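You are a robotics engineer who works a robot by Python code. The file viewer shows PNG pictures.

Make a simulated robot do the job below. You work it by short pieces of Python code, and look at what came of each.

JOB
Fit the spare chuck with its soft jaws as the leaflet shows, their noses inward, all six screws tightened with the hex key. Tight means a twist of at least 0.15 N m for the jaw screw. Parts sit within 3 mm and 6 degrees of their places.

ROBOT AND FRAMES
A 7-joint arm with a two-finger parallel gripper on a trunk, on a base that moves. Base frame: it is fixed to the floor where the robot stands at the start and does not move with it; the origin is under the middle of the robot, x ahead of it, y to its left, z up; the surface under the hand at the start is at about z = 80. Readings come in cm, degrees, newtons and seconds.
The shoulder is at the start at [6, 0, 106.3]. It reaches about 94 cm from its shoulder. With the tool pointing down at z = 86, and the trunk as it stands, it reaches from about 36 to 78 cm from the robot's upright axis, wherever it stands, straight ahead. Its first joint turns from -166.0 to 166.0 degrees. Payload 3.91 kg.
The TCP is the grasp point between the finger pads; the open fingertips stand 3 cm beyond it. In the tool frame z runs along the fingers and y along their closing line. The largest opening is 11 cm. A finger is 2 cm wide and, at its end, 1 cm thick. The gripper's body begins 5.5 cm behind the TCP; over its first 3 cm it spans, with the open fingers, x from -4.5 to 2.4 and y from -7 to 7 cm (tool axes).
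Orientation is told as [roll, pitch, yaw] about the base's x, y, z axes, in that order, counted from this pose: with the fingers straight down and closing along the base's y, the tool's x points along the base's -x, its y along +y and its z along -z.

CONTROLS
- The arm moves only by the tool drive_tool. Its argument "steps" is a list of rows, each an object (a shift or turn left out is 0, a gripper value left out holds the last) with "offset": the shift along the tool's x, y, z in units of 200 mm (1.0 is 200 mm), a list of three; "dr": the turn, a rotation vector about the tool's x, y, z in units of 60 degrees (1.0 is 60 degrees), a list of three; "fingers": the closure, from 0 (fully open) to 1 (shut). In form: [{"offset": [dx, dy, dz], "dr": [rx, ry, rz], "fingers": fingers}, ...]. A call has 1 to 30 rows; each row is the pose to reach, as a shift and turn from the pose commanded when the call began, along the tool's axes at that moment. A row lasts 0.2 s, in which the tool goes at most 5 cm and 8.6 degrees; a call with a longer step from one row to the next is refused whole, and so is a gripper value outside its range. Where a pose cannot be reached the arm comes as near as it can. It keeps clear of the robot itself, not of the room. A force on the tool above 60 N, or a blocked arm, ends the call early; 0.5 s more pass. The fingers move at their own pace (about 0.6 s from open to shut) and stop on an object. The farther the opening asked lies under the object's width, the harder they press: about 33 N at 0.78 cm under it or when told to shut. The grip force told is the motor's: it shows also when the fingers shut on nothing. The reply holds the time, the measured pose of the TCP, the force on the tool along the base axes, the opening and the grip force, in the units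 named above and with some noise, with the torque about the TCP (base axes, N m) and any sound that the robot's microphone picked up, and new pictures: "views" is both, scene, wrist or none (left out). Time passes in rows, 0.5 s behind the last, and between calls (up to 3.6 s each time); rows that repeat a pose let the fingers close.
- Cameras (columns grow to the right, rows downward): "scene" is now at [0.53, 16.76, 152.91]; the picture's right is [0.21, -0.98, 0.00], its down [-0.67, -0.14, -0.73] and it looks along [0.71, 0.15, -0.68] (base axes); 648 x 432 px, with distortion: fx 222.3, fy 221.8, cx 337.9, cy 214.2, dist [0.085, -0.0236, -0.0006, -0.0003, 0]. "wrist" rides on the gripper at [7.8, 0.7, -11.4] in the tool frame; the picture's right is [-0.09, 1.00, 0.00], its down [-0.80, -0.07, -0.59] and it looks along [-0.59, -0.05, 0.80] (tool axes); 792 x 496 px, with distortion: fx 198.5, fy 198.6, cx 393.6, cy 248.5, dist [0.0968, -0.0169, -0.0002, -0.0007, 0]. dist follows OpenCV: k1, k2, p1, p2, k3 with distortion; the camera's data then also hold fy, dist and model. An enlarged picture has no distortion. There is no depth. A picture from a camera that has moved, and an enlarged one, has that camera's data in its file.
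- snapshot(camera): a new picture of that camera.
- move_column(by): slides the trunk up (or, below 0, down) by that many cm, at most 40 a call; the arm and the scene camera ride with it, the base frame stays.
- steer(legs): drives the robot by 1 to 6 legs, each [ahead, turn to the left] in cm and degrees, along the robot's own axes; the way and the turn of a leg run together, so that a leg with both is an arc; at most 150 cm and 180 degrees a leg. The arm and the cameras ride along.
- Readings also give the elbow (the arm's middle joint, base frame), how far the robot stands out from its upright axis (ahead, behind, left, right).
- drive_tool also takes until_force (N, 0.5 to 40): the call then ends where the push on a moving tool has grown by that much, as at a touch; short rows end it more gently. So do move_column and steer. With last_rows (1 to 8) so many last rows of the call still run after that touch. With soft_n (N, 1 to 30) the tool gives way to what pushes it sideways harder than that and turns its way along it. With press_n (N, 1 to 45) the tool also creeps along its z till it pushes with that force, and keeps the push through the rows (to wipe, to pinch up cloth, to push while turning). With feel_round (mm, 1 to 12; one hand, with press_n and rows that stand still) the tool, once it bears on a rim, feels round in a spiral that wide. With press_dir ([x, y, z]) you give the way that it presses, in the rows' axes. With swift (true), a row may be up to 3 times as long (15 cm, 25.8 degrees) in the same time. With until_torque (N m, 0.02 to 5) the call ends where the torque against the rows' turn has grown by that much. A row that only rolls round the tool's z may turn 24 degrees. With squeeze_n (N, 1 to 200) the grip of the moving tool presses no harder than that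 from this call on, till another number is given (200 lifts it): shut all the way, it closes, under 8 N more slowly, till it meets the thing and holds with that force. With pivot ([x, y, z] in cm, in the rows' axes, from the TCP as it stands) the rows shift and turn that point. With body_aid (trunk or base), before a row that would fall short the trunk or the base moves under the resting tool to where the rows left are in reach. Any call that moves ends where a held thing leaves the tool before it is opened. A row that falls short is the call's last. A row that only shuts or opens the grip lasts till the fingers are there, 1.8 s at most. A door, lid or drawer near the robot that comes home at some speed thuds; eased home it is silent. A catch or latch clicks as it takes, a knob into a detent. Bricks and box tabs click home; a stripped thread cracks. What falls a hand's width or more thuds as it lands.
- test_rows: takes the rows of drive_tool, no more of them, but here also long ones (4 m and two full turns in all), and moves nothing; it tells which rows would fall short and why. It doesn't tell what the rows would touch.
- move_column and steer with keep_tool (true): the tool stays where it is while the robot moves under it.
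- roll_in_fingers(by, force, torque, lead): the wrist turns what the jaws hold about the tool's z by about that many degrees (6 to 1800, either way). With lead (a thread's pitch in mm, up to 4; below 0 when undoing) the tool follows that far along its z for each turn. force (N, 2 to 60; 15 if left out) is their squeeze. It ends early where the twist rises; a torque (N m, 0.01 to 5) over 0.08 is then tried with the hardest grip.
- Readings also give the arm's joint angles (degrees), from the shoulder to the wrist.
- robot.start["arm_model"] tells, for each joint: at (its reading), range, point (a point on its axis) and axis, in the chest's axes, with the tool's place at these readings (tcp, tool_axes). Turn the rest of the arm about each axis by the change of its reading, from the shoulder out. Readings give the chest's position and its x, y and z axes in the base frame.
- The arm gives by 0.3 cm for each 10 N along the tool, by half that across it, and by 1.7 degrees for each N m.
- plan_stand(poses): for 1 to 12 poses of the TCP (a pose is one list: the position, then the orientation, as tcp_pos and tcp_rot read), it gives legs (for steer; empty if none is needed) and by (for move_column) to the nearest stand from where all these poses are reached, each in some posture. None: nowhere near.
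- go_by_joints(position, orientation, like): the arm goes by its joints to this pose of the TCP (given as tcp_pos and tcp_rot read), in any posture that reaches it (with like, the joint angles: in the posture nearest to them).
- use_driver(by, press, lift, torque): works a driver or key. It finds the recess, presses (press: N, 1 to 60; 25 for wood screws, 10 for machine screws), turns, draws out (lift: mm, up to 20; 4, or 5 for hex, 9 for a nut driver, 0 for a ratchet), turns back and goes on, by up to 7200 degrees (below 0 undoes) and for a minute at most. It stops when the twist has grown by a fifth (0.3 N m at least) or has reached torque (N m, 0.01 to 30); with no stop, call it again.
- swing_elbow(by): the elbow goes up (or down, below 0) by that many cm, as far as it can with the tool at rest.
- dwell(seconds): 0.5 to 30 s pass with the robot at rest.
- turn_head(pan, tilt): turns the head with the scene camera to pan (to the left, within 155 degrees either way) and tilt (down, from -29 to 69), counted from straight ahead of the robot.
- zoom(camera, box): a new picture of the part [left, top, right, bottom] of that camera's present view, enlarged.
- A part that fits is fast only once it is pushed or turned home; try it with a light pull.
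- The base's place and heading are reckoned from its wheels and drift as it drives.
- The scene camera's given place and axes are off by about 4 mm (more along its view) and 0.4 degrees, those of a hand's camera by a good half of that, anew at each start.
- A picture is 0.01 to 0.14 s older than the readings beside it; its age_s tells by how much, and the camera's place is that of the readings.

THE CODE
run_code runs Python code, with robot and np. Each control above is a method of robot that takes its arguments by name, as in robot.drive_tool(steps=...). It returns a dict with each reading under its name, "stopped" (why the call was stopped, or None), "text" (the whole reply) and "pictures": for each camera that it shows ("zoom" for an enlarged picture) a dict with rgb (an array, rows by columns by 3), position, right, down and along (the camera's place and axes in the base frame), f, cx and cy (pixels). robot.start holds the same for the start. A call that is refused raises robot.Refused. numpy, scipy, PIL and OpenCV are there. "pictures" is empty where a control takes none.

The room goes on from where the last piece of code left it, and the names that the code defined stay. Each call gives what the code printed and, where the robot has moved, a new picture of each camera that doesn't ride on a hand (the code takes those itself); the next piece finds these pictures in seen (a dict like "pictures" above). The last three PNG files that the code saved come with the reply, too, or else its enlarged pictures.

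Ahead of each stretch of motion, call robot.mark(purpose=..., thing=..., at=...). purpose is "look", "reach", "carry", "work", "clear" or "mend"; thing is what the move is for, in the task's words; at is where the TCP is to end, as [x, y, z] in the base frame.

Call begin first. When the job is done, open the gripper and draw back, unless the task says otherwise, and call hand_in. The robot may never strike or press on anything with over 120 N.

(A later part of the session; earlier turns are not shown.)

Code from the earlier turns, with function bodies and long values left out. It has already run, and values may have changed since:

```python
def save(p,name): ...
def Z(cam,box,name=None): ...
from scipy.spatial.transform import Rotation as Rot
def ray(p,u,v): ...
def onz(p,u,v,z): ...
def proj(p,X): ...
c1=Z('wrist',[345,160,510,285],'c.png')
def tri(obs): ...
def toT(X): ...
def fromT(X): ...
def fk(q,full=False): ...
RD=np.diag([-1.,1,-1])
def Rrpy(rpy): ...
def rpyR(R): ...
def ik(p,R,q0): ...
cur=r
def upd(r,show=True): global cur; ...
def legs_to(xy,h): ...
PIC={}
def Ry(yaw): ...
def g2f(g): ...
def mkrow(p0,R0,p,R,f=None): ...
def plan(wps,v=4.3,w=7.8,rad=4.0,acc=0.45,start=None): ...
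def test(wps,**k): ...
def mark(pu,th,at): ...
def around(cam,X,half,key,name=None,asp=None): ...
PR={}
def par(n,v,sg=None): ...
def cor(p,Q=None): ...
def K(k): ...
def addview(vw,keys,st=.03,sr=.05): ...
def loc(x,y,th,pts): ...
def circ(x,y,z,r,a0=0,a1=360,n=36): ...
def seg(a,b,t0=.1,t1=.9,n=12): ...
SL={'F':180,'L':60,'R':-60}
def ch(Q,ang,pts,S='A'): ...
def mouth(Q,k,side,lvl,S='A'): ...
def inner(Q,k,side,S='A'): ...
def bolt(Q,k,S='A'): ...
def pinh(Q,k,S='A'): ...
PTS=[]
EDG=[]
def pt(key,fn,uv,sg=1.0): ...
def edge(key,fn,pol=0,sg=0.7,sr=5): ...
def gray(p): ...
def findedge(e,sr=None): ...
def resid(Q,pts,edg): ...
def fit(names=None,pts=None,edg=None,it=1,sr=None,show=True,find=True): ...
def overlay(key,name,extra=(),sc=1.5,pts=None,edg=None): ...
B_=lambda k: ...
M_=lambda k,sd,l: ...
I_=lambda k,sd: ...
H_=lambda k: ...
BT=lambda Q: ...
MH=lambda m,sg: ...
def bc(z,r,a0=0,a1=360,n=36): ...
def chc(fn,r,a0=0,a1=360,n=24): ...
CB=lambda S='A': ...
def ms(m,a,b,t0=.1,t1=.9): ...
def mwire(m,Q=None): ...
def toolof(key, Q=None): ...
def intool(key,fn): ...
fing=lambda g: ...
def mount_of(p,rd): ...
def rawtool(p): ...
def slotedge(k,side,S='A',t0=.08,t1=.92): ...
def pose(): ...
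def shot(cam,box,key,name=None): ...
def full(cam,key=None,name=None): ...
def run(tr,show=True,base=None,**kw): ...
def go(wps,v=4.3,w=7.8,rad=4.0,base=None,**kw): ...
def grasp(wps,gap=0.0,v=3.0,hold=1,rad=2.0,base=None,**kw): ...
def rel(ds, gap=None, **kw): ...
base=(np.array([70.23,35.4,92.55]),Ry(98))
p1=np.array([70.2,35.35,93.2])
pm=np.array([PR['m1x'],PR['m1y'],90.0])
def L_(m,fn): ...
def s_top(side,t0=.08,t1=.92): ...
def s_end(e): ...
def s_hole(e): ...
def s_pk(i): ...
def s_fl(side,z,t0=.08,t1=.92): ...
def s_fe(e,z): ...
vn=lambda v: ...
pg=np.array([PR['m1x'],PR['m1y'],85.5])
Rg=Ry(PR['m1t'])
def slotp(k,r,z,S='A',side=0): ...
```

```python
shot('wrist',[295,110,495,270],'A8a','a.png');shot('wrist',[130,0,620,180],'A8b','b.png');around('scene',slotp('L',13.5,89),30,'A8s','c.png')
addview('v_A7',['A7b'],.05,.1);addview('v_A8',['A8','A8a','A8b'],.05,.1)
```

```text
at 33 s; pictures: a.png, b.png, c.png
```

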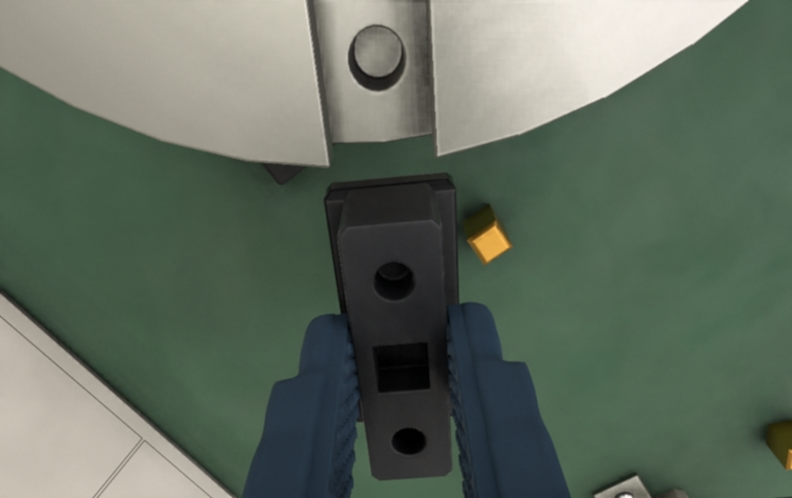

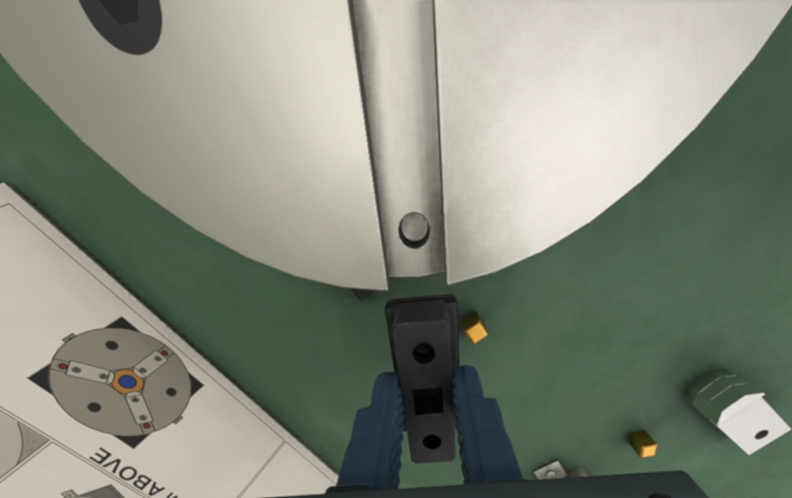

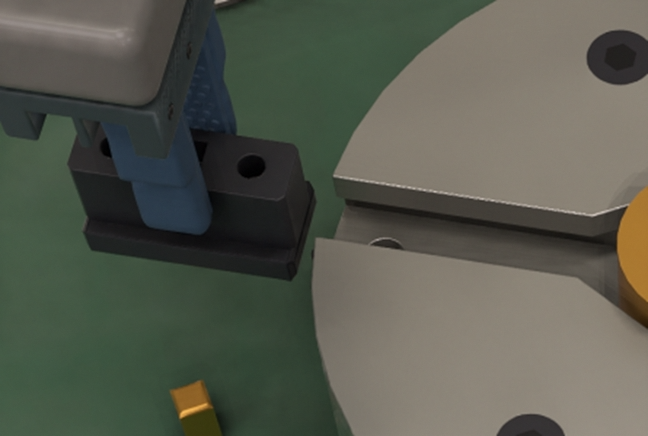

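```python
import time
def held(h,key,fn,ztop='mz'):
    # part curves (part frame x = tool -x, z up) held in the hand at view key
    def g(Q):
        X=np.atleast_2d(np.array(fn(Q),float)).copy();X[:,2]-=(Q[ztop] if ztop else 0)
        Rh=Rot.from_rotvec(np.radians([Q[h+'_a'],Q[h+'_b'],Q[h+'_c']])).as_matrix()
        Y=(X@RD.T)@Rh.T+[Q[h+'_x'],Q[h+'_y'],Q[h+'_z']];p,R=toolof(key,Q);return p+Y@R.T
    return g
def newheld(h,x=0,z=1.85,sy=.03,sa=.3,sb=1.,sc=.3):
    par(h+'_x',x,1);par(h+'_y',0,sy);par(h+'_z',z,1);par(h+'_a',0,sa);par(h+'_b',0,sb);par(h+'_c',0,sc);return [h+'_'+a for a in 'xyzabc']
hn=newheld('h1')
hc=lambda e:(lambda Q:[[e*Q['md'],0,Q['mz']]])
pt('A7b',held('h1','A7b',hc(-1)),(398,153),1.5);pt('A7b',held('h1','A7b',hc(1)),(419,386.5),1.5)
pt('A8a',held('h1','A8a',hc(-1)),(394.5,280),1.5);pt('A8a',held('h1','A8a',hc(1)),(408.5,441),1.5);pt('A8s',held('h1','A8a',hc(-1)),(251,166),1.5)
for key,L in {'A8a':[(M_('L',-1,'t'),(329,166)),(M_('L',1,'t'),(437,156)),(H_('L'),(376.5,58))],'A8s':[(M_('L',-1,'t'),(333,178)),(M_('L',1,'t'),(316,237)),(B_('B'),(620,57))]}.items():
    for fn,uv in L: pt(key,fn,uv,1.5)
t=time.time();fit(hn+vn('v_A7')+vn('v_A8'),edg=[])
def slideredges(h,key,tk,sr=3,full_=True):
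    for fn in [s_end(1),s_end(-1),s_hole(1),s_hole(-1),s_top(1,.06,.3),s_top(-1,.06,.3),s_pk(0),s_pk(2),s_fe(-1,0),s_fl(1,1,.08,.4),s_fl(-1,1,.08,.4)]: edge(key,held(h,tk,fn),sr=sr)
slideredges('h1','A7b','A7b');slideredges('h1','A8a','A8a')
for fn in [s_hole(-1),s_fl(1,0),s_fl(1,1,.05,.3),s_top(1,.06,.3),s_top(-1,.06,.3)]: edge('A8s',held('h1','A8a',fn),sr=3)
edge('A8a',chc(H_('L'),'rph'),sr=3)
for sd in (1,-1):
    edge('A8b',slotedge('L',sd,t0=.3,t1=.95),sr=3);edge('A8a',slotedge('L',sd,t0=.75,t1=.97),sr=3);edge('A8s',slotedge('L',sd),sr=3)
edge('A8b',chc(B_('B'),'rbh'),sr=4);edge('A8s',chc(B_('B'),'rbh'),sr=4)
fit(it=2);print(time.time()-t)
def inslot(k,X,S='A'):
    a=np.radians(PR['th'+S]+SL[k]);d=np.atleast_2d(X)-[PR['cx'+S],PR['cy'+S],PR['zf']];return np.stack([d[:,0]*np.cos(a)+d[:,1]*np.sin(a),-d[:,0]*np.sin(a)+d[:,1]*np.cos(a),d[:,2]],1)
bot=lambda Q:[[-3.5,0,Q['tz']],[3.5,0,Q['tz']],[0,0,Q['mz']]]
print(np.round(inslot('L',held('h1','A8a',bot)(PR)),3).tolist())
print({n:round(PR[n],3) for n in PR if n.startswith('v_')})
hw_=lambda h,key:[held(h,key,lambda Q,w_=w_,z=z:[[3.5,w_,z],[3.5,-w_,z],[-3.5,-w_,z],[-3.5,w_,z],[3.5,w_,z]])(PR) for w_,z in ((PR['mw'],PR['mz']),(PR['mW'],PR['tz']))]
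overlay('A8a','a.png');overlay('A8s','b.png',hw_('h1','A8a'),sc=2)
```

```text
rms 0.99 n 166
h1_x=0.018±0.042  h1_y=0.011±0.014  h1_z=1.890±0.075  h1_a=-0.001±0.300  h1_b=-0.642±0.646  h1_c=0.147±0.236
rms 0.77 n 1789
wrist_tx=-0.199±0.021  wrist_rx=0.192±0.057  wrist_ty=-0.063±0.113  wrist_ry=-0.130±0.068  wrist_tz=-0.057±0.145  wrist_rz=0.233±0.076  scene_tx=0.748±0.122  scene_rx=0.074±0.062  scene_ty=0.142±0.110  scene_ry=-0.020±0.068  scene_tz=-0.360±0.191  scene_rz=0.402±0.080  cxA=70.214±0.036  cyA=35.303±0.057  thA=7.418±0.080  zt=89.941±0.178  zm=88.814±0.179  zf=87.759±0.179  R=12.458±0.018  hw=1.179±0.002  hW=1.675±0.009  ri=3.975±0.015  rb=8.510±0.011  rbh=1.088±0.003  rp=10.660±0.015  rph=0.653±0.004  rbore=2.055±0.006  bx=107.274±0.041  by=25.479±0.064  bz=85.365±0.183  br=2.917±0.007  bri=1.000±3.000  m1x=98.871±0.034  m1y=26.205±0.059  m1t=97.154±0.096  mz=83.745±0.181  md=2.196±0.005  bz2=82.000±2.000  tz=80.225±0.183  brs=2.000±2.000  ml=3.472±0.007  mw=1.093±0.002  mW=1.576±0.003  mf=0.943±0.016  hbx=0.075±0.056  hby=-0.003±0.009  hbz=1.970±0.179  hbx2=0.042±0.057  hbz2=2.012±0.180  mhr=0.443±0.002  mp=0.649±0.002  h1_x=0.017±0.055  h1_y=0.006±0.010  h1_z=1.743±0.177  h1_a=-0.209±0.089  h1_b=-0.206±0.093  h1_c=-0.019±0.103
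41.92928671836853
[[13.217, 0.062, 0.246], [20.217, 0.097, 0.264], [16.708, 0.07, 3.775]]
{'v_A0_tx': -0.021, 'v_A0_rx': -0.003, 'v_A0_ty': -0.061, 'v_A0_ry': -0.077, 'v_A0_tz': -0.026, 'v_A0_rz': -0.059, 'v_A1_tx': 0.012, 'v_A1_rx': 0.011, 'v_A1_ty': 0.031, 'v_A1_ry': -0.139, 'v_A1_tz': 0.02, 'v_A1_rz': -0.027, 'v_A2_tx': 0.0, 'v_A2_rx': -0.001, 'v_A2_ty': 0.0, 'v_A2_ry': -0.001, 'v_A2_tz': -0.0, 'v_A2_rz': 0.002, 'v_A3_tx': 0.011, 'v_A3_rx': 0.034, 'v_A3_ty': 0.009, 'v_A3_ry': 0.07, 'v_A3_tz': -0.09, 'v_A3_rz': 0.022, 'v_A6_tx': -0.019, 'v_A6_rx': 0.09, 'v_A6_ty': 0.027, 'v_A6_ry': 0.112, 'v_A6_tz': -0.002, 'v_A6_rz': 0.039, 'v_A7_tx': -0.0, 'v_A7_rx': -0.005, 'v_A7_ty': 0.0, 'v_A7_ry': -0.015, 'v_A7_tz': -0.0, 'v_A7_rz': 0.007, 'v_A8_tx': -0.054, 'v_A8_rx': -0.086, 'v_A8_ty': -0.009, 'v_A8_ry': -0.017, 'v_A8_tz': 0.099, 'v_A8_rz': 0.056}
at 33 s; pictures: a.png, b.png
```

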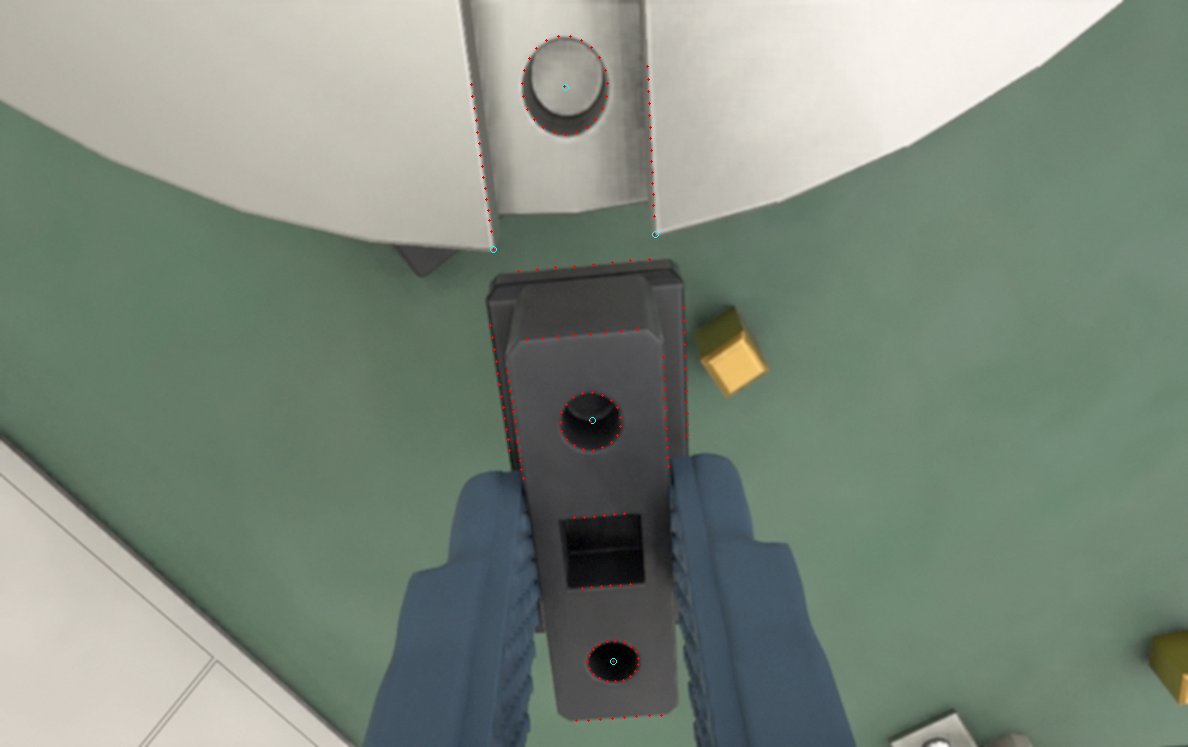

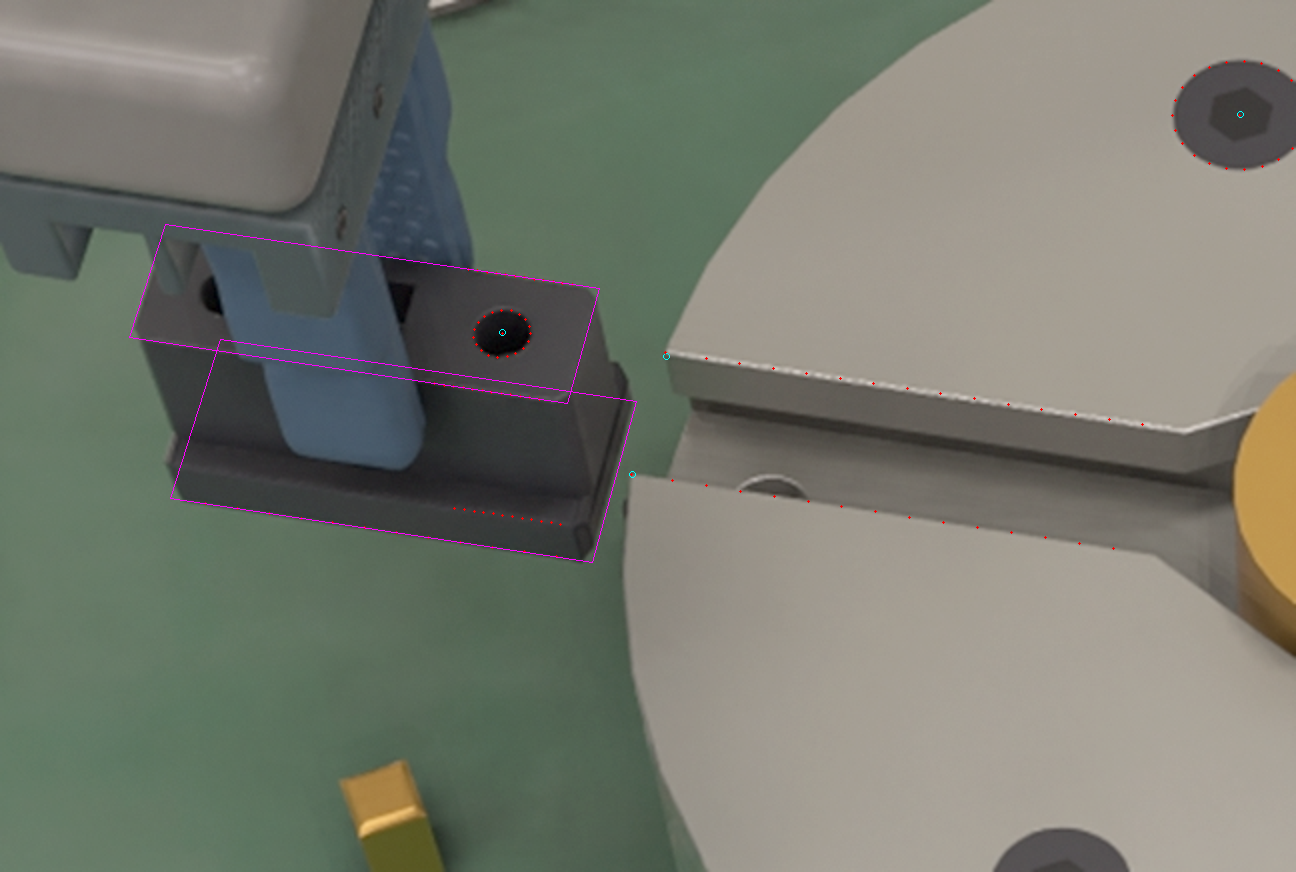

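```python
def toolfor(h,partR,partP):
    # tool pose that puts the held part (top centre, part frame R with z up) at partP
    Rh=Rot.from_rotvec(np.radians([PR[h+'_a'],PR[h+'_b'],PR[h+'_c']])).as_matrix()
    R=partR@np.linalg.inv(Rh@RD);return np.array(partP)-R@[PR[h+'_x'],PR[h+'_y'],PR[h+'_z']],R
Rz=lambda a:Rot.from_euler('z',a,degrees=True).as_matrix()
def slide(k,h,key,yaw,S='A',dz=.06,rs=None,uf=6):
    H=PR['mz']-PR['tz'];rs=rs if rs is not None else [16.5,16.2,15.95,15.7,15.4,15.0]+list(np.arange(14.5,6.9,-.5))+[6.75,6.55,6.4,6.3,6.22]
    tr=[toolfor(h,Rz(yaw),slotp(k,r_,PR['zf']+H+dz,S))+(None,) for r_ in rs]
    r=run(tr,base=toolof(key),until_force=uf);p,R=pose();print('tcp in slot',inslot(k,p,S),rpyR(R));return r
mark('work','the first slider',slotp('L',6.4,93.1))
slide('L','h1','A8a',PR['thA']+60)
around('wrist',slotp('L',6,90.5),110,'A9a','a.png');shot('scene',[300,125,380,200],'A9s','b.png')
```

```text
t 34.6 pos [76.23, 49.81, 93.02] rot [-0.1, 0.2, 67.3] F [0.8, -1.0, -2.5] T [-0.01, 0.03, -0.01] gap 2.18 gf 33.0 q [-0.9, 28.3, 14.1, 122.9, -13.7, 30.2, -33.9] chz 110.29 STOP: stopped in row 7: the force on the tool changed by as much as was asked; the commanded pose now lies on the row's line, as far along as the tool got
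  >> joints allow a turn about the tool's z of: [280.0, -180.0] | stopped in row 7: the force on the tool changed by as much as was asked; the commanded pose now lies on the row's line, as far along as the tool got
tcp in slot [[15.78  0.06  5.46]] [-0.    0.14 67.23]
at 35 s; pictures: scene, a.png, b.png
```

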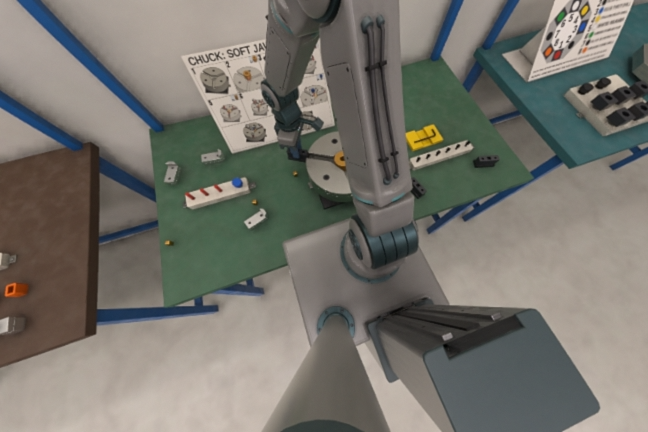

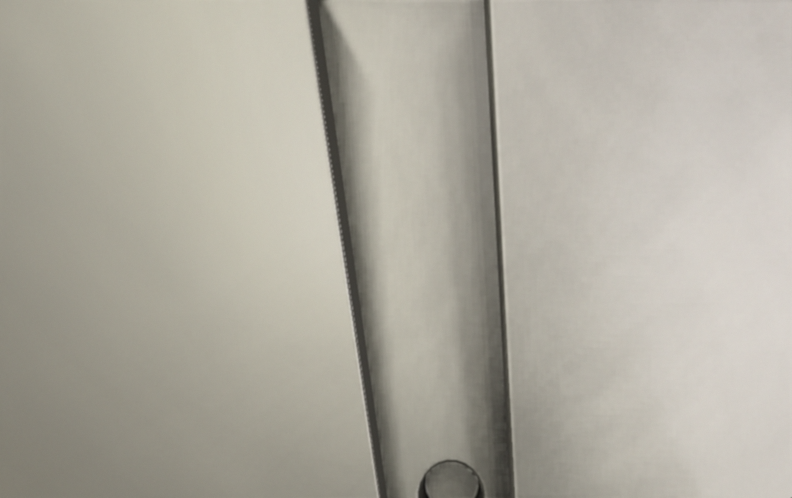

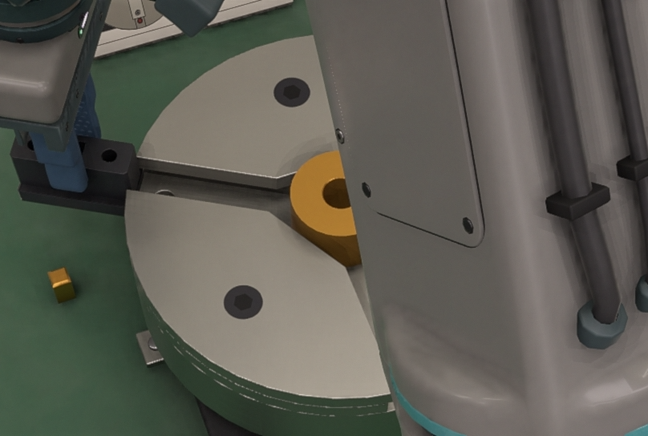

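```python
shot('wrist',[295,110,495,270],'A9a','a.png');shot('wrist',[340,140,450,210],'A9b','b.png');around('scene',slotp('L',13.5,89),25,'A9s','c.png')
addview('v_A9',['A9a','A9b'],.05,.1)
```

```text
at 35 s; pictures: a.png, b.png, c.png
```

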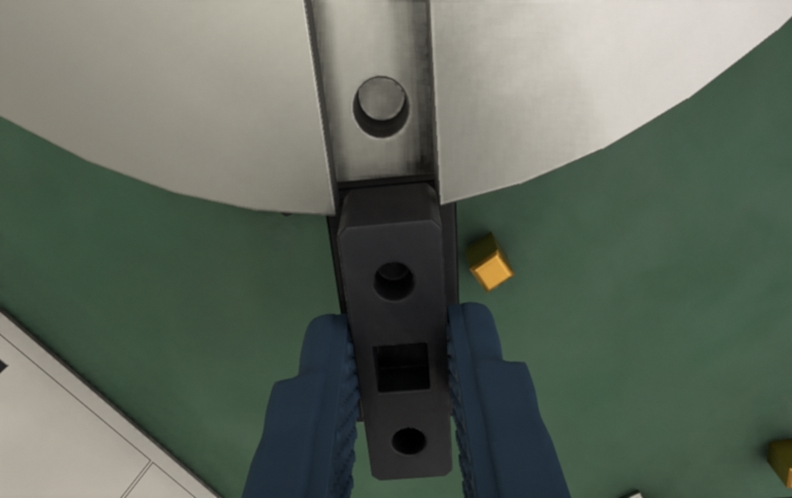

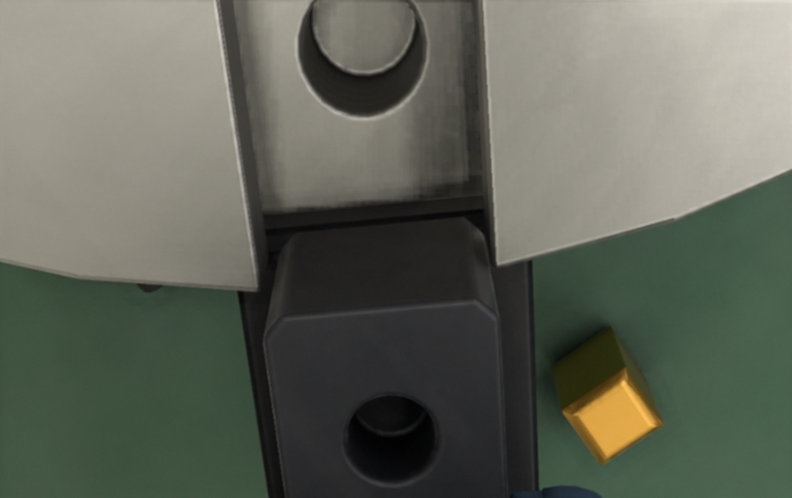

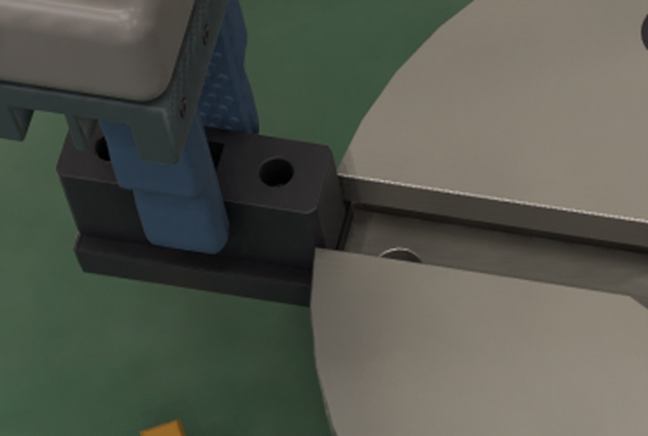

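```python
p0,e0=len(PTS),len(EDG)
for key,L in {'A9a':[(M_('L',-1,'t'),(335,214)),(M_('L',1,'t'),(441,204)),(H_('L'),(381,106))],'A9b':[(M_('L',-1,'t'),(258,290)),(M_('L',1,'t'),(497,264))]}.items():
    for fn,uv in L: pt(key,fn,uv,1.5)
pt('A9s',held('h1','A9a',hc(-1)),(276,172),1.5)
fit(vn('v_A9'),pts=PTS[p0:],edg=[])
edge('A9a',chc(H_('L'),'rph'),sr=3)
for sd in (1,-1): edge('A9a',slotedge('L',sd,t0=.6,t1=.97),sr=3)
for fn in [s_hole(-1),s_fl(1,0,.2,.9),s_top(1,.06,.3),s_top(-1,.06,.3)]: edge('A9s',held('h1','A9a',fn),sr=4)
fit(vn('v_A9'),pts=PTS[p0:],edg=EDG[e0:],it=2)
print(np.round(inslot('L',held('h1','A9a',bot)(PR)),3).tolist(),{n:round(PR[n],3) for n in vn('v_A9')})
def tsect(k,S='A'): return [np.vstack([mouth(PR,k,sd,l,S) for sd,l in [(1,'t'),(1,'m'),(1,'M'),(1,'f'),(-1,'f'),(-1,'M'),(-1,'m'),(-1,'t')]])]
overlay('A9b','a.png',hw_('h1','A9a')+tsect('L'));overlay('A9s','b.png',hw_('h1','A9a')+tsect('L'),sc=2)
r=upd(robot.dwell(seconds=0.5))
```

```text
rms 1.02 n 12

rms 0.62 n 120

[[12.208, 0.048, 0.058], [19.208, 0.024, 0.066], [15.704, 0.025, 3.582]] {'v_A9_tx': -0.043, 'v_A9_ty': -0.118, 'v_A9_tz': 0.083, 'v_A9_rx': 0.0, 'v_A9_ry': -0.025, 'v_A9_rz': 0.009}
t 35.1 pos [76.23, 49.81, 93.02] rot [-0.1, 0.2, 67.3] F [0.8, 0.3, -3.6] T [-0.03, 0.02, -0.01] gap 2.18 gf 33.2 q [-0.9, 28.3, 14.1, 122.9, -13.8, 30.2, -33.9] chz 110.29 STOP: None
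  >> mean force: [0.9, -0.34, -3.3]
at 35 s; pictures: scene, a.png, b.png
```

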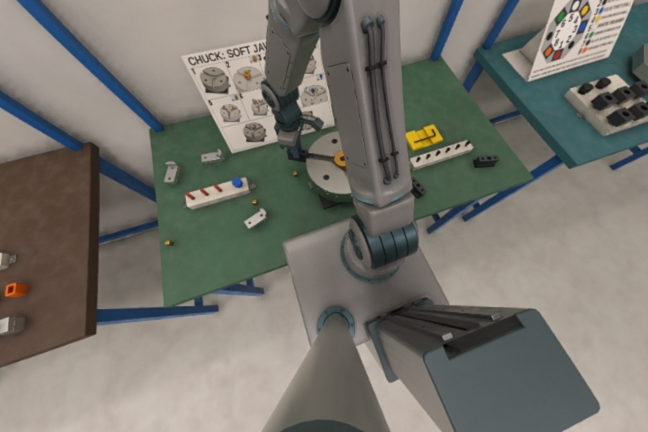

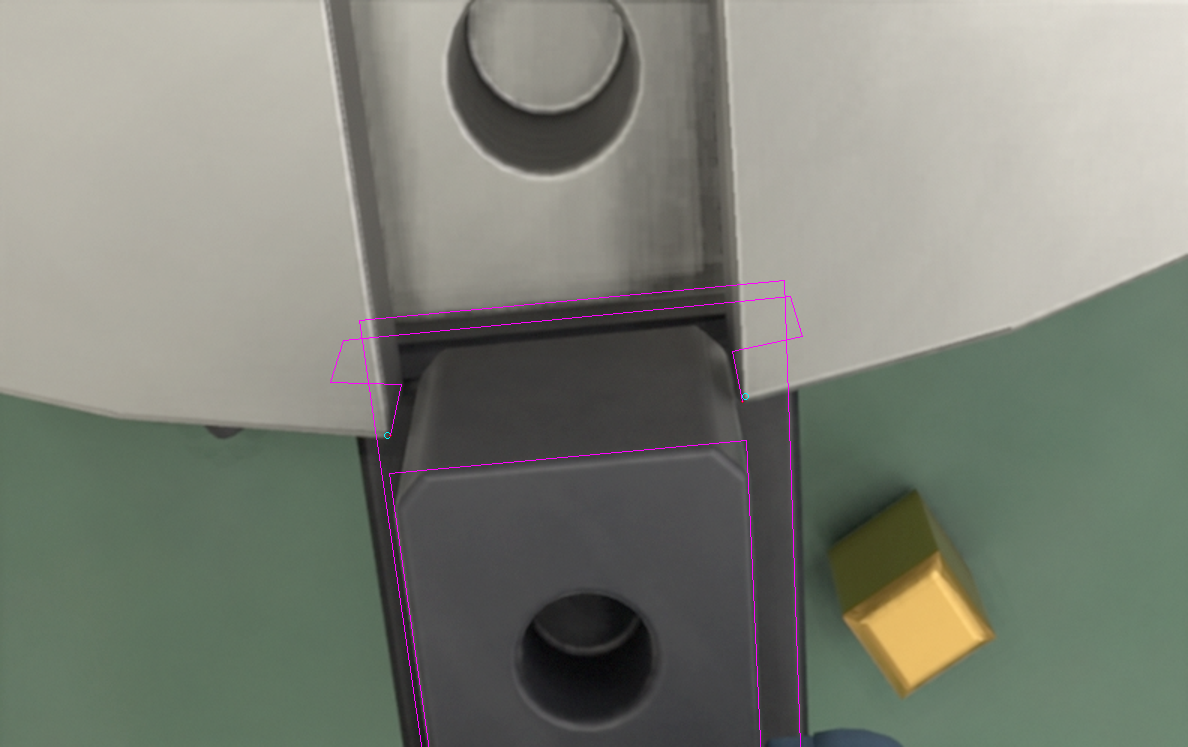

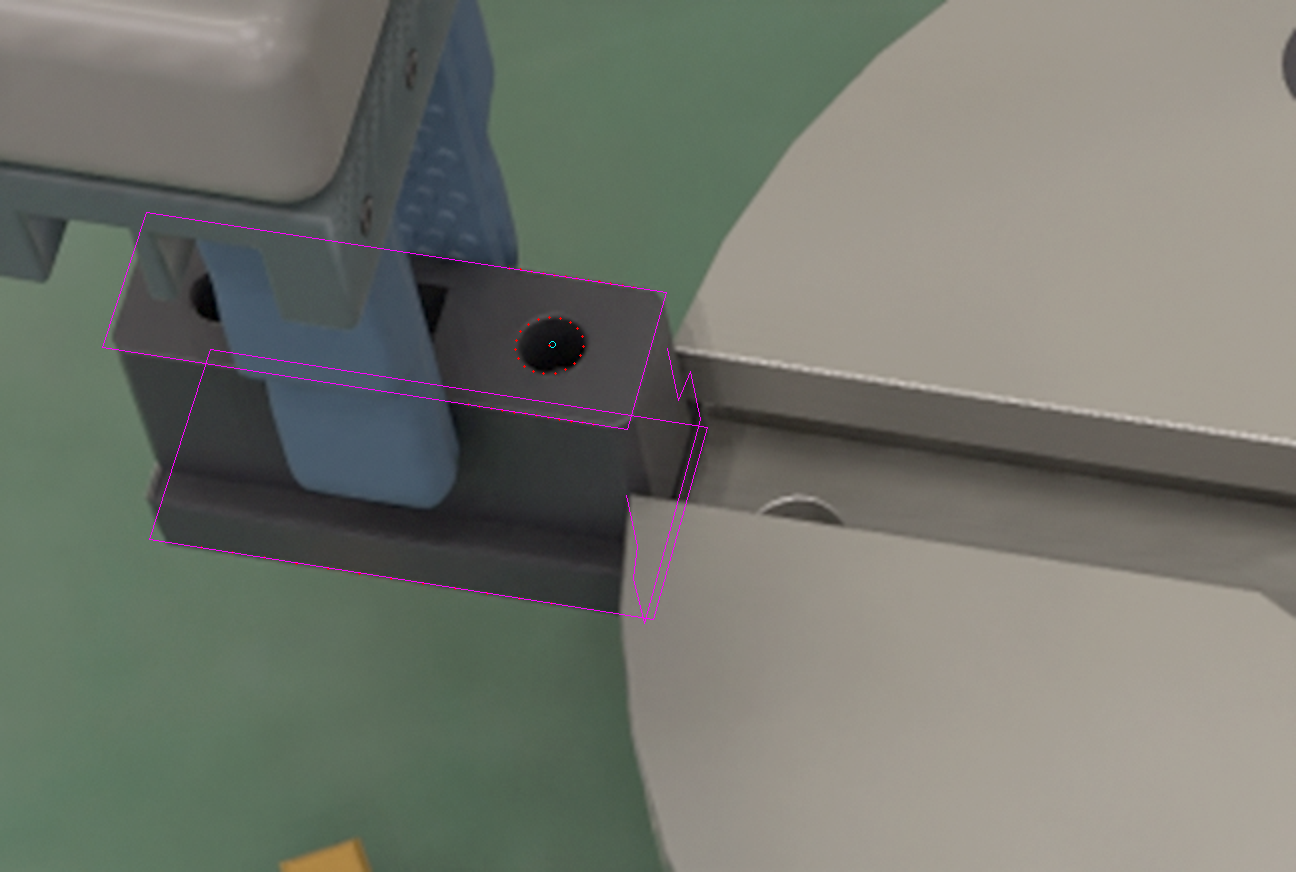

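```python
def udir(k,S='A'):
    a=np.radians(PR['th'+S]+SL[k]);return np.array([np.cos(a),np.sin(a),0]),np.array([-np.sin(a),np.cos(a),0])
ur,us=udir('L');up=np.array([0,0,1.])
dd=[0,.2,.45,.8]+list(np.arange(1.25,8.8,.5))+[9.0,9.2,9.35,9.45,9.52]
rel([-d*ur-.03*us+.1*up for d in dd],until_force=8)
p,R=pose();print('tcp in slot',inslot('L',p),rpyR(R))
shot('wrist',[295,110,495,270],'A10a','a.png');shot('scene',[300,125,380,200],'A10s','b.png')
```

```text
t 40.3 pos [72.67, 41.14, 93.02] rot [0.0, 0.0, 67.3] F [0.7, 1.5, -4.7] T [0.0, -0.01, 0.06] gap 2.18 gf 32.5 q [11.0, 22.9, 14.3, 133.7, -13.6, 24.6, -44.6] chz 110.29 STOP: None
  >> joints allow a turn about the tool's z of: [290.0, -180.0]
tcp in slot [[ 6.26 -0.14  5.39]] [-0.21  0.03 67.27]
at 40 s; pictures: scene, a.png, b.png
```

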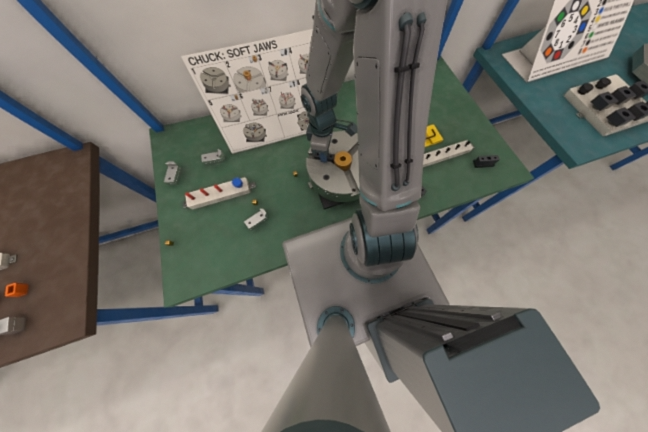

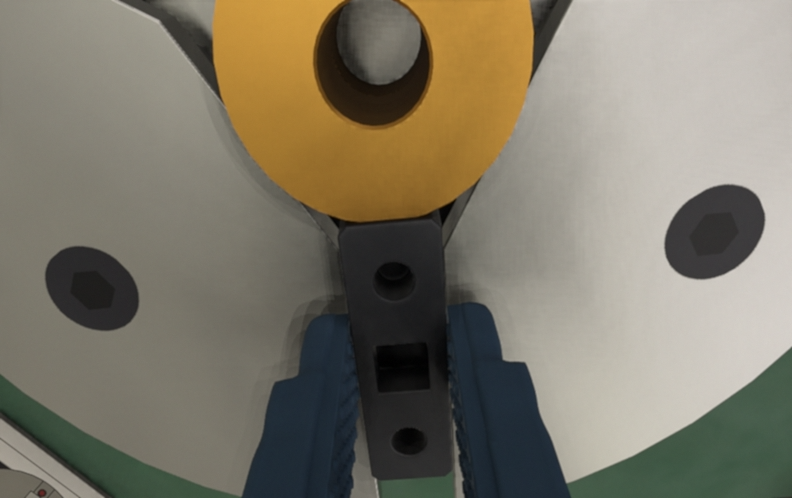

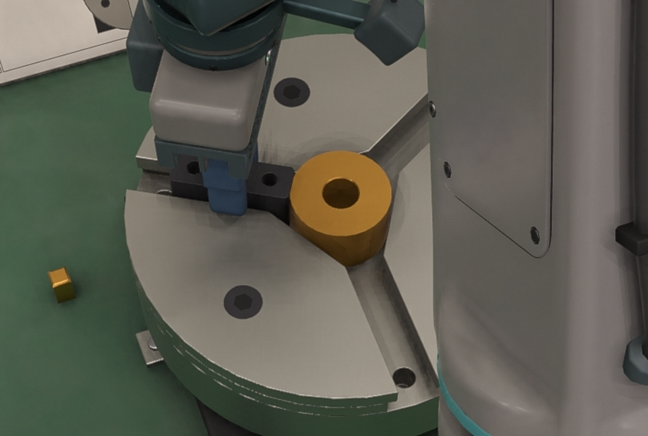

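```python
shot('scene',[466,146,506,174],'A10m3','a.png');shot('scene',[400,172,440,202],'A10m2','b.png')
for k,uvs in {'c1m3':[(138,243),(208,248)],'c1m2':[(631,94),(647,160)]}.items():
    X=[onz(cor(dict(c1,cam='wrist')),u,v,83.7) for u,v in uvs];print(k,X,np.degrees(np.arctan2(*(X[1]-X[0])[1::-1])))
```

```text
c1m3 [array([ 63.13, -19.84,  83.7 ]), array([ 63.91, -15.45,  83.7 ])] 79.9865320213601
c1m2 [array([56.32,  9.8 , 83.7 ]), array([60.45, 11.45, 83.7 ])] 21.776376080959732
at 40 s; pictures: a.png, b.png
```

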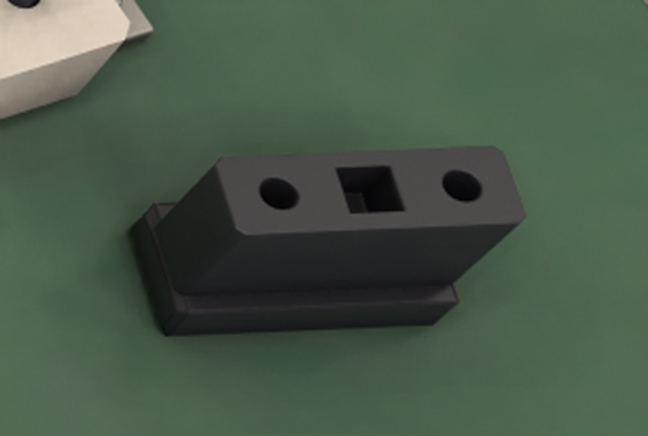

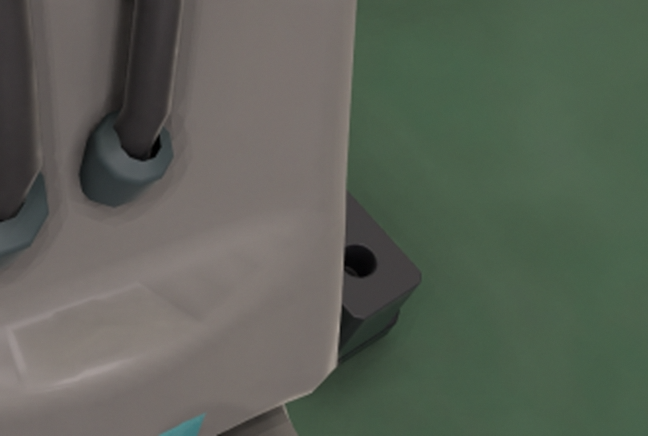

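```python
X=[onz(K('A10m3'),u,v,PR['mz']) for u,v in [(279,193),(462,185)]];c3=(X[0]+X[1])/2;y3=np.degrees(np.arctan2(*(X[1]-X[0])[1::-1]));print(c3,y3,np.linalg.norm(X[1]-X[0]))
p,R=pose();pm=np.r_[c3[:2],90.]
mark('clear','the first slider',p+[0,0,4])
run([(p,R,3.6)],base=(p,R),show=False)
mark('reach','the second slider',np.r_[c3[:2],85.5])
go([(p+[0,0,4.5],R,3.6),([68,12,99],Ry(-15),5.0),(np.r_[c3[:2],95],Ry(y3+8)),(pm,Ry(y3))],base=(p,R),w=8.3)
around('wrist',[pm[0],pm[1],82.5],75,'A11b','a.png');full('wrist','A11','w.png');addview('v_A11',['A11b','A11'],.07,.12);print(pose()[0],rpyR(pose()[1]))
```

```text
[ 63.51 -17.43  83.75] -99.3854326982687 4.373574914912781
t 46.0 pos [63.28, -17.5, 89.97] rot [0.0, 0.0, -99.4] F [1.1, 0.3, -0.4] T [-0.01, 0.01, -0.01] gap 4.97 gf 0.1 q [55.4, 51.6, -25.6, 86.3, 26.8, 48.3, 16.9] chz 110.29 STOP: None
  >> joints allow a turn about the tool's z of: [180.0, -250.0]
[ 63.28 -17.54  90.04] [  0.01  -0.06 -99.56]
at 46 s; pictures: scene, a.png, w.png
```

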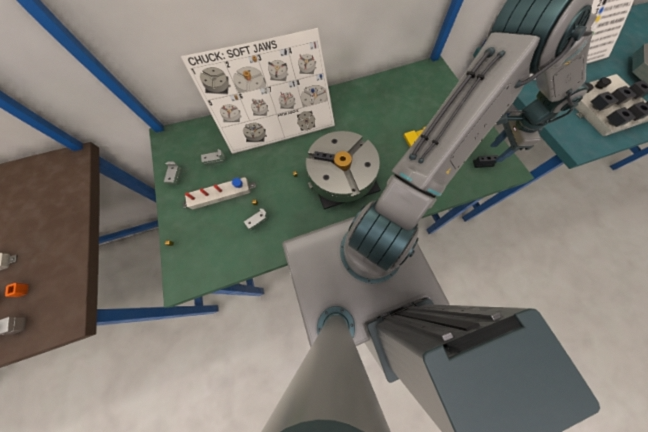

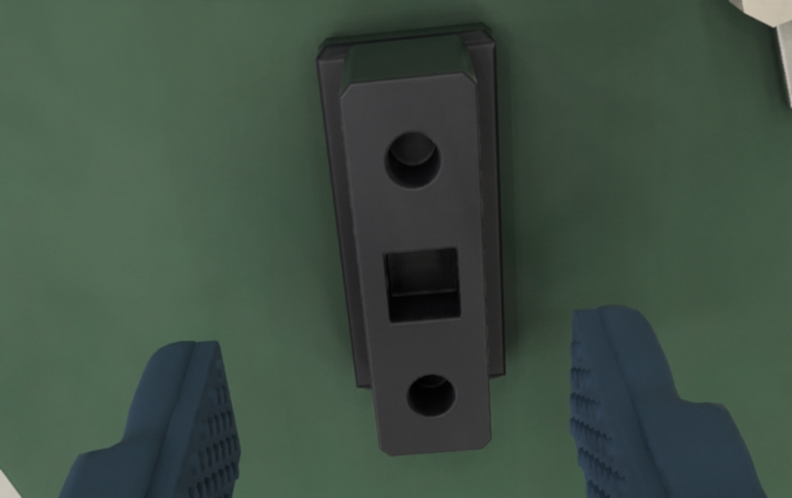

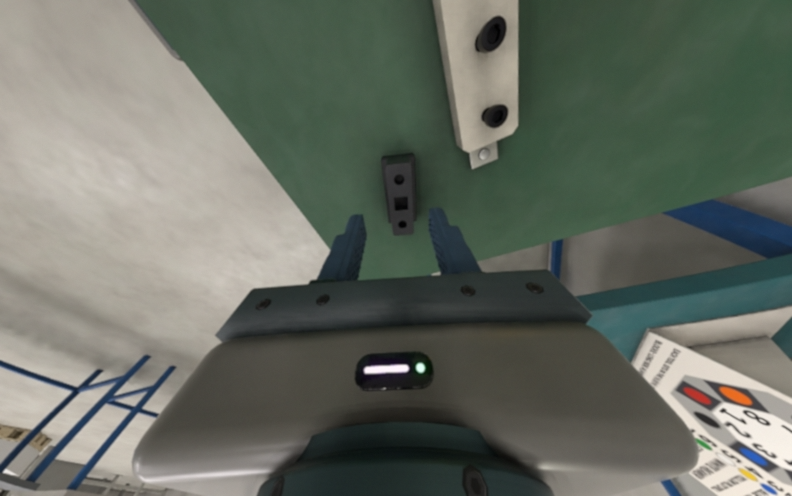

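```python
shot('wrist',[420,0,560,175],'A11s','b.png');PIC['A11s']['view']='v_A11'
def fitslider(m,key,uvs,view,yaw):
    X=[onz(K(key),u,v,PR['mz']) for u,v in uvs];c=(X[0]+X[1])/2
    par(m+'x',c[0],1);par(m+'y',c[1],1);par(m+'t',np.degrees(np.arctan2(*(X[1]-X[0])[1::-1])),3)
    p0,e0=len(PTS),len(EDG)
    pt(key,MH(m,-1),uvs[0],1.5);pt(key,MH(m,1),uvs[1],1.5)
    for fn in [s_top(1),s_top(-1),s_end(1),s_end(-1),s_hole(1),s_hole(-1),s_fl(1,1),s_fl(-1,1)]+[s_pk(i) for i in range(4)]: edge(key,L_(m,fn),sr=4)
    fit([m+'x',m+'y',m+'t']+vn(view),pts=PTS[p0:],edg=EDG[e0:],it=2);print({n:round(PR[n],3) for n in vn(view)})
fitslider('m3','A11b',[(412.5,159),(431,395)],'v_A11',y3)
pg=np.array([PR['m3x'],PR['m3y'],85.55]);Rg=Ry(PR['m3t'])
grasp([([pg[0],pg[1],88],Rg,3.8),(pg,Rg)],base=toolof('A11b'))
print(pose()[0],rpyR(pose()[1]))
if 1.8<cur['finger_gap']<2.4:
    yw=PR['thA']-60;zi=85.55+PR['zf']-PR['tz']+0.15;pe=slotp('R',16.8,zi);print(pe)
    mark('carry','the second slider',slotp('R',6.3,zi))
    go([(pg+[0,1,8],Rg),(slotp('R',20,95.5),Ry(yw)),(pe,Ry(yw))],base=(pg,Rg),rad=4)
    shot('wrist',[295,110,495,270],'A12a','a.png');shot('wrist',[130,0,620,180],'A12b');around('scene',slotp('R',13.5,89),30,'A12s','c.png');addview('v_A12',['A12a','A12b'],.07,.12)
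    print(pose()[0],rpyR(pose()[1]))
```

```text
rms 0.79 n 132
m3x=63.808±0.075  m3y=-17.419±0.075  m3t=-99.334±0.136
{'v_A11_tx': -0.0, 'v_A11_ty': -0.079, 'v_A11_tz': 0.108, 'v_A11_rx': 0.249, 'v_A11_ry': 0.105, 'v_A11_rz': 0.078}
t 47.7 pos [63.72, -17.3, 85.75] rot [0.1, 0.0, -99.4] F [-0.6, 0.2, 0.3] T [-0.03, -0.04, -0.01] gap 2.19 gf 32.9 q [56.1, 55.8, -23.8, 85.6, 28.4, 44.6, 16.4] chz 110.29 STOP: None
  >> mean force: [-0.01, 0.27, 0.17] | joints allow a turn about the tool's z of: [180.0, -250.0]
[ 63.69 -17.42  85.7 ] [ -0.02   0.03 -99.59]
[80.42 21.96 93.23]
t 50.9 pos [80.28, 22.15, 93.17] rot [-0.1, -0.1, -52.4] F [-0.1, -0.5, -4.3] T [-0.01, 0.01, -0.01] gap 2.2 gf 33.0 q [12.3, 31.5, -15.5, 116.5, 14.4, 33.7, 22.9] chz 110.29 STOP: None
  >> joints allow a turn about the tool's z of: [190.0, -260.0]
[80.26 22.   93.31] [ -0.12  -0.03 -52.49]
at 51 s; pictures: scene, b.png, a.png, c.png
```

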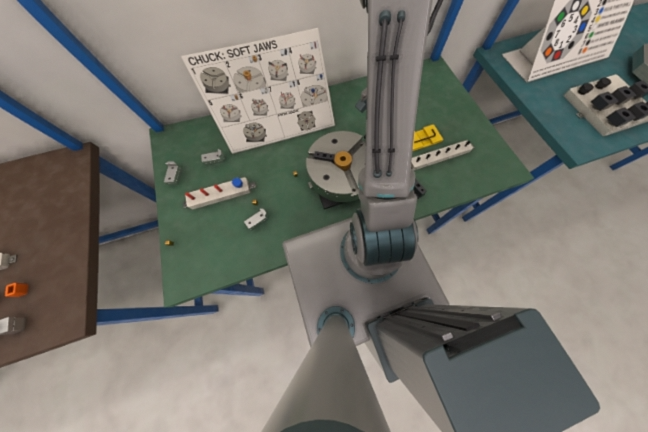

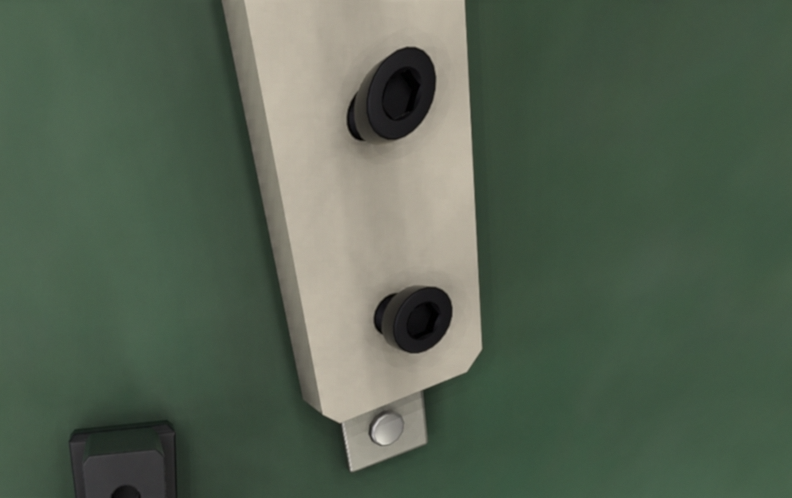

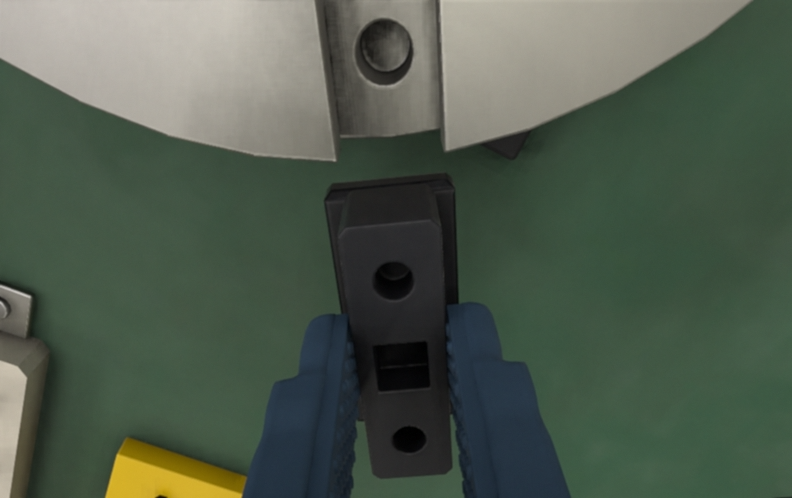

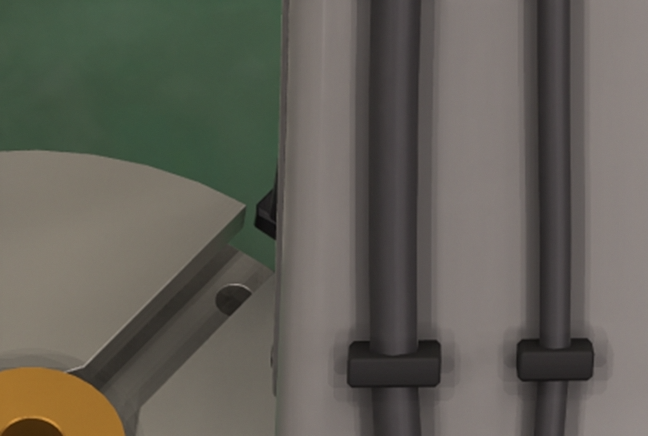

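```python
def rim(k,a0,a1,S='A'): return lambda Q:circ(Q['cx'+S],Q['cy'+S],Q['zt'],Q['R'],Q['th'+S]+SL[k]+a0,Q['th'+S]+SL[k]+a1,24)
def mouthfit(k,h,key,view,uvs,hol,keyb=None,S='A',newh=True):
    P_=[];E_=[];p0,e0=len(PTS),len(EDG)
    hn=newheld(h) if newh else [h+'_'+a for a in 'xyzabc']
    pt(key,lambda Q:mouth(Q,k,-1,'t',S),uvs[0],1.5);pt(key,lambda Q:mouth(Q,k,1,'t',S),uvs[1],1.5);pt(key,lambda Q:pinh(Q,k,S),uvs[2],1.5)
    pt(key,held(h,key,hc(-1)),hol[0],1.5);pt(key,held(h,key,hc(1)),hol[1],1.5)
    fit(hn+vn(view),pts=PTS[p0:],edg=[],show=False)
    slideredges(h,key,key);edge(key,chc(lambda Q:pinh(Q,k,S),'rph'),sr=3)
    for sd in (1,-1):
        edge(key,slotedge(k,sd,S,t0=.7,t1=.97),sr=3);edge(key,rim(k,sd*8,sd*36,S),sr=4)
        if keyb: edge(keyb,slotedge(k,sd,S,t0=.3,t1=.95),sr=3);edge(keyb,rim(k,sd*8,sd*60,S),sr=4)
    fit(hn+vn(view),pts=PTS[p0:],edg=EDG[e0:],it=2)
    print(np.round(inslot(k,held(h,key,bot)(PR),S),3).tolist(),{n:round(PR[n],3) for n in vn(view)})
mouthfit('L','h1','A8a','v_A8',[(329,166),(437,156),(376.5,58)],[(394.5,280),(408.5,441)],'A8b',newh=False)
mouthfit('L','h1','A9a','v_A9',[(335,214),(441,204),(381,106)],[(394.5,280),(408.5,441)],newh=False)
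mouthfit('R','h3','A12a','v_A12',[(336,161),(445,151),(383.5,52)],[(394,279.5),(408.5,439)],'A12b')
overlay('A12a','a.png');overlay('A12b','b.png')
```

```text
rms 0.5 n 309
h1_x=0.011±0.007  h1_y=0.001±0.005  h1_z=1.765±0.014  h1_a=0.172±0.117  h1_b=-0.265±0.099  h1_c=-0.049±0.109
[[13.22, 0.029, 0.266], [20.22, 0.056, 0.284], [16.711, 0.059, 3.795]] {'v_A8_tx': -0.035, 'v_A8_ty': 0.027, 'v_A8_tz': 0.064, 'v_A8_rx': -0.032, 'v_A8_ry': -0.114, 'v_A8_rz': 0.102}
rms 0.56 n 234
h1_x=0.016±0.007  h1_y=-0.000±0.005  h1_z=1.755±0.014  h1_a=0.117±0.119  h1_b=-0.099±0.100  h1_c=-0.016±0.109
[[12.212, 0.022, 0.089], [19.212, -0.007, 0.077], [15.718, 0.016, 3.603]] {'v_A9_tx': -0.035, 'v_A9_ty': -0.074, 'v_A9_tz': 0.065, 'v_A9_rx': 0.053, 'v_A9_ry': -0.063, 'v_A9_rz': 0.035}
rms 0.59 n 307
h3_x=-0.026±0.007  h3_y=0.001±0.005  h3_z=1.875±0.014  h3_a=0.159±0.121  h3_b=-0.247±0.104  h3_c=-0.048±0.111
[[13.367, -0.15, 0.078], [20.367, -0.124, 0.115], [16.849, -0.116, 3.617]] {'v_A12_tx': 0.012, 'v_A12_ty': 0.086, 'v_A12_tz': 0.136, 'v_A12_rx': -0.03, 'v_A12_ry': -0.014, 'v_A12_rz': -0.092}
at 51 s; pictures: a.png, b.png
```

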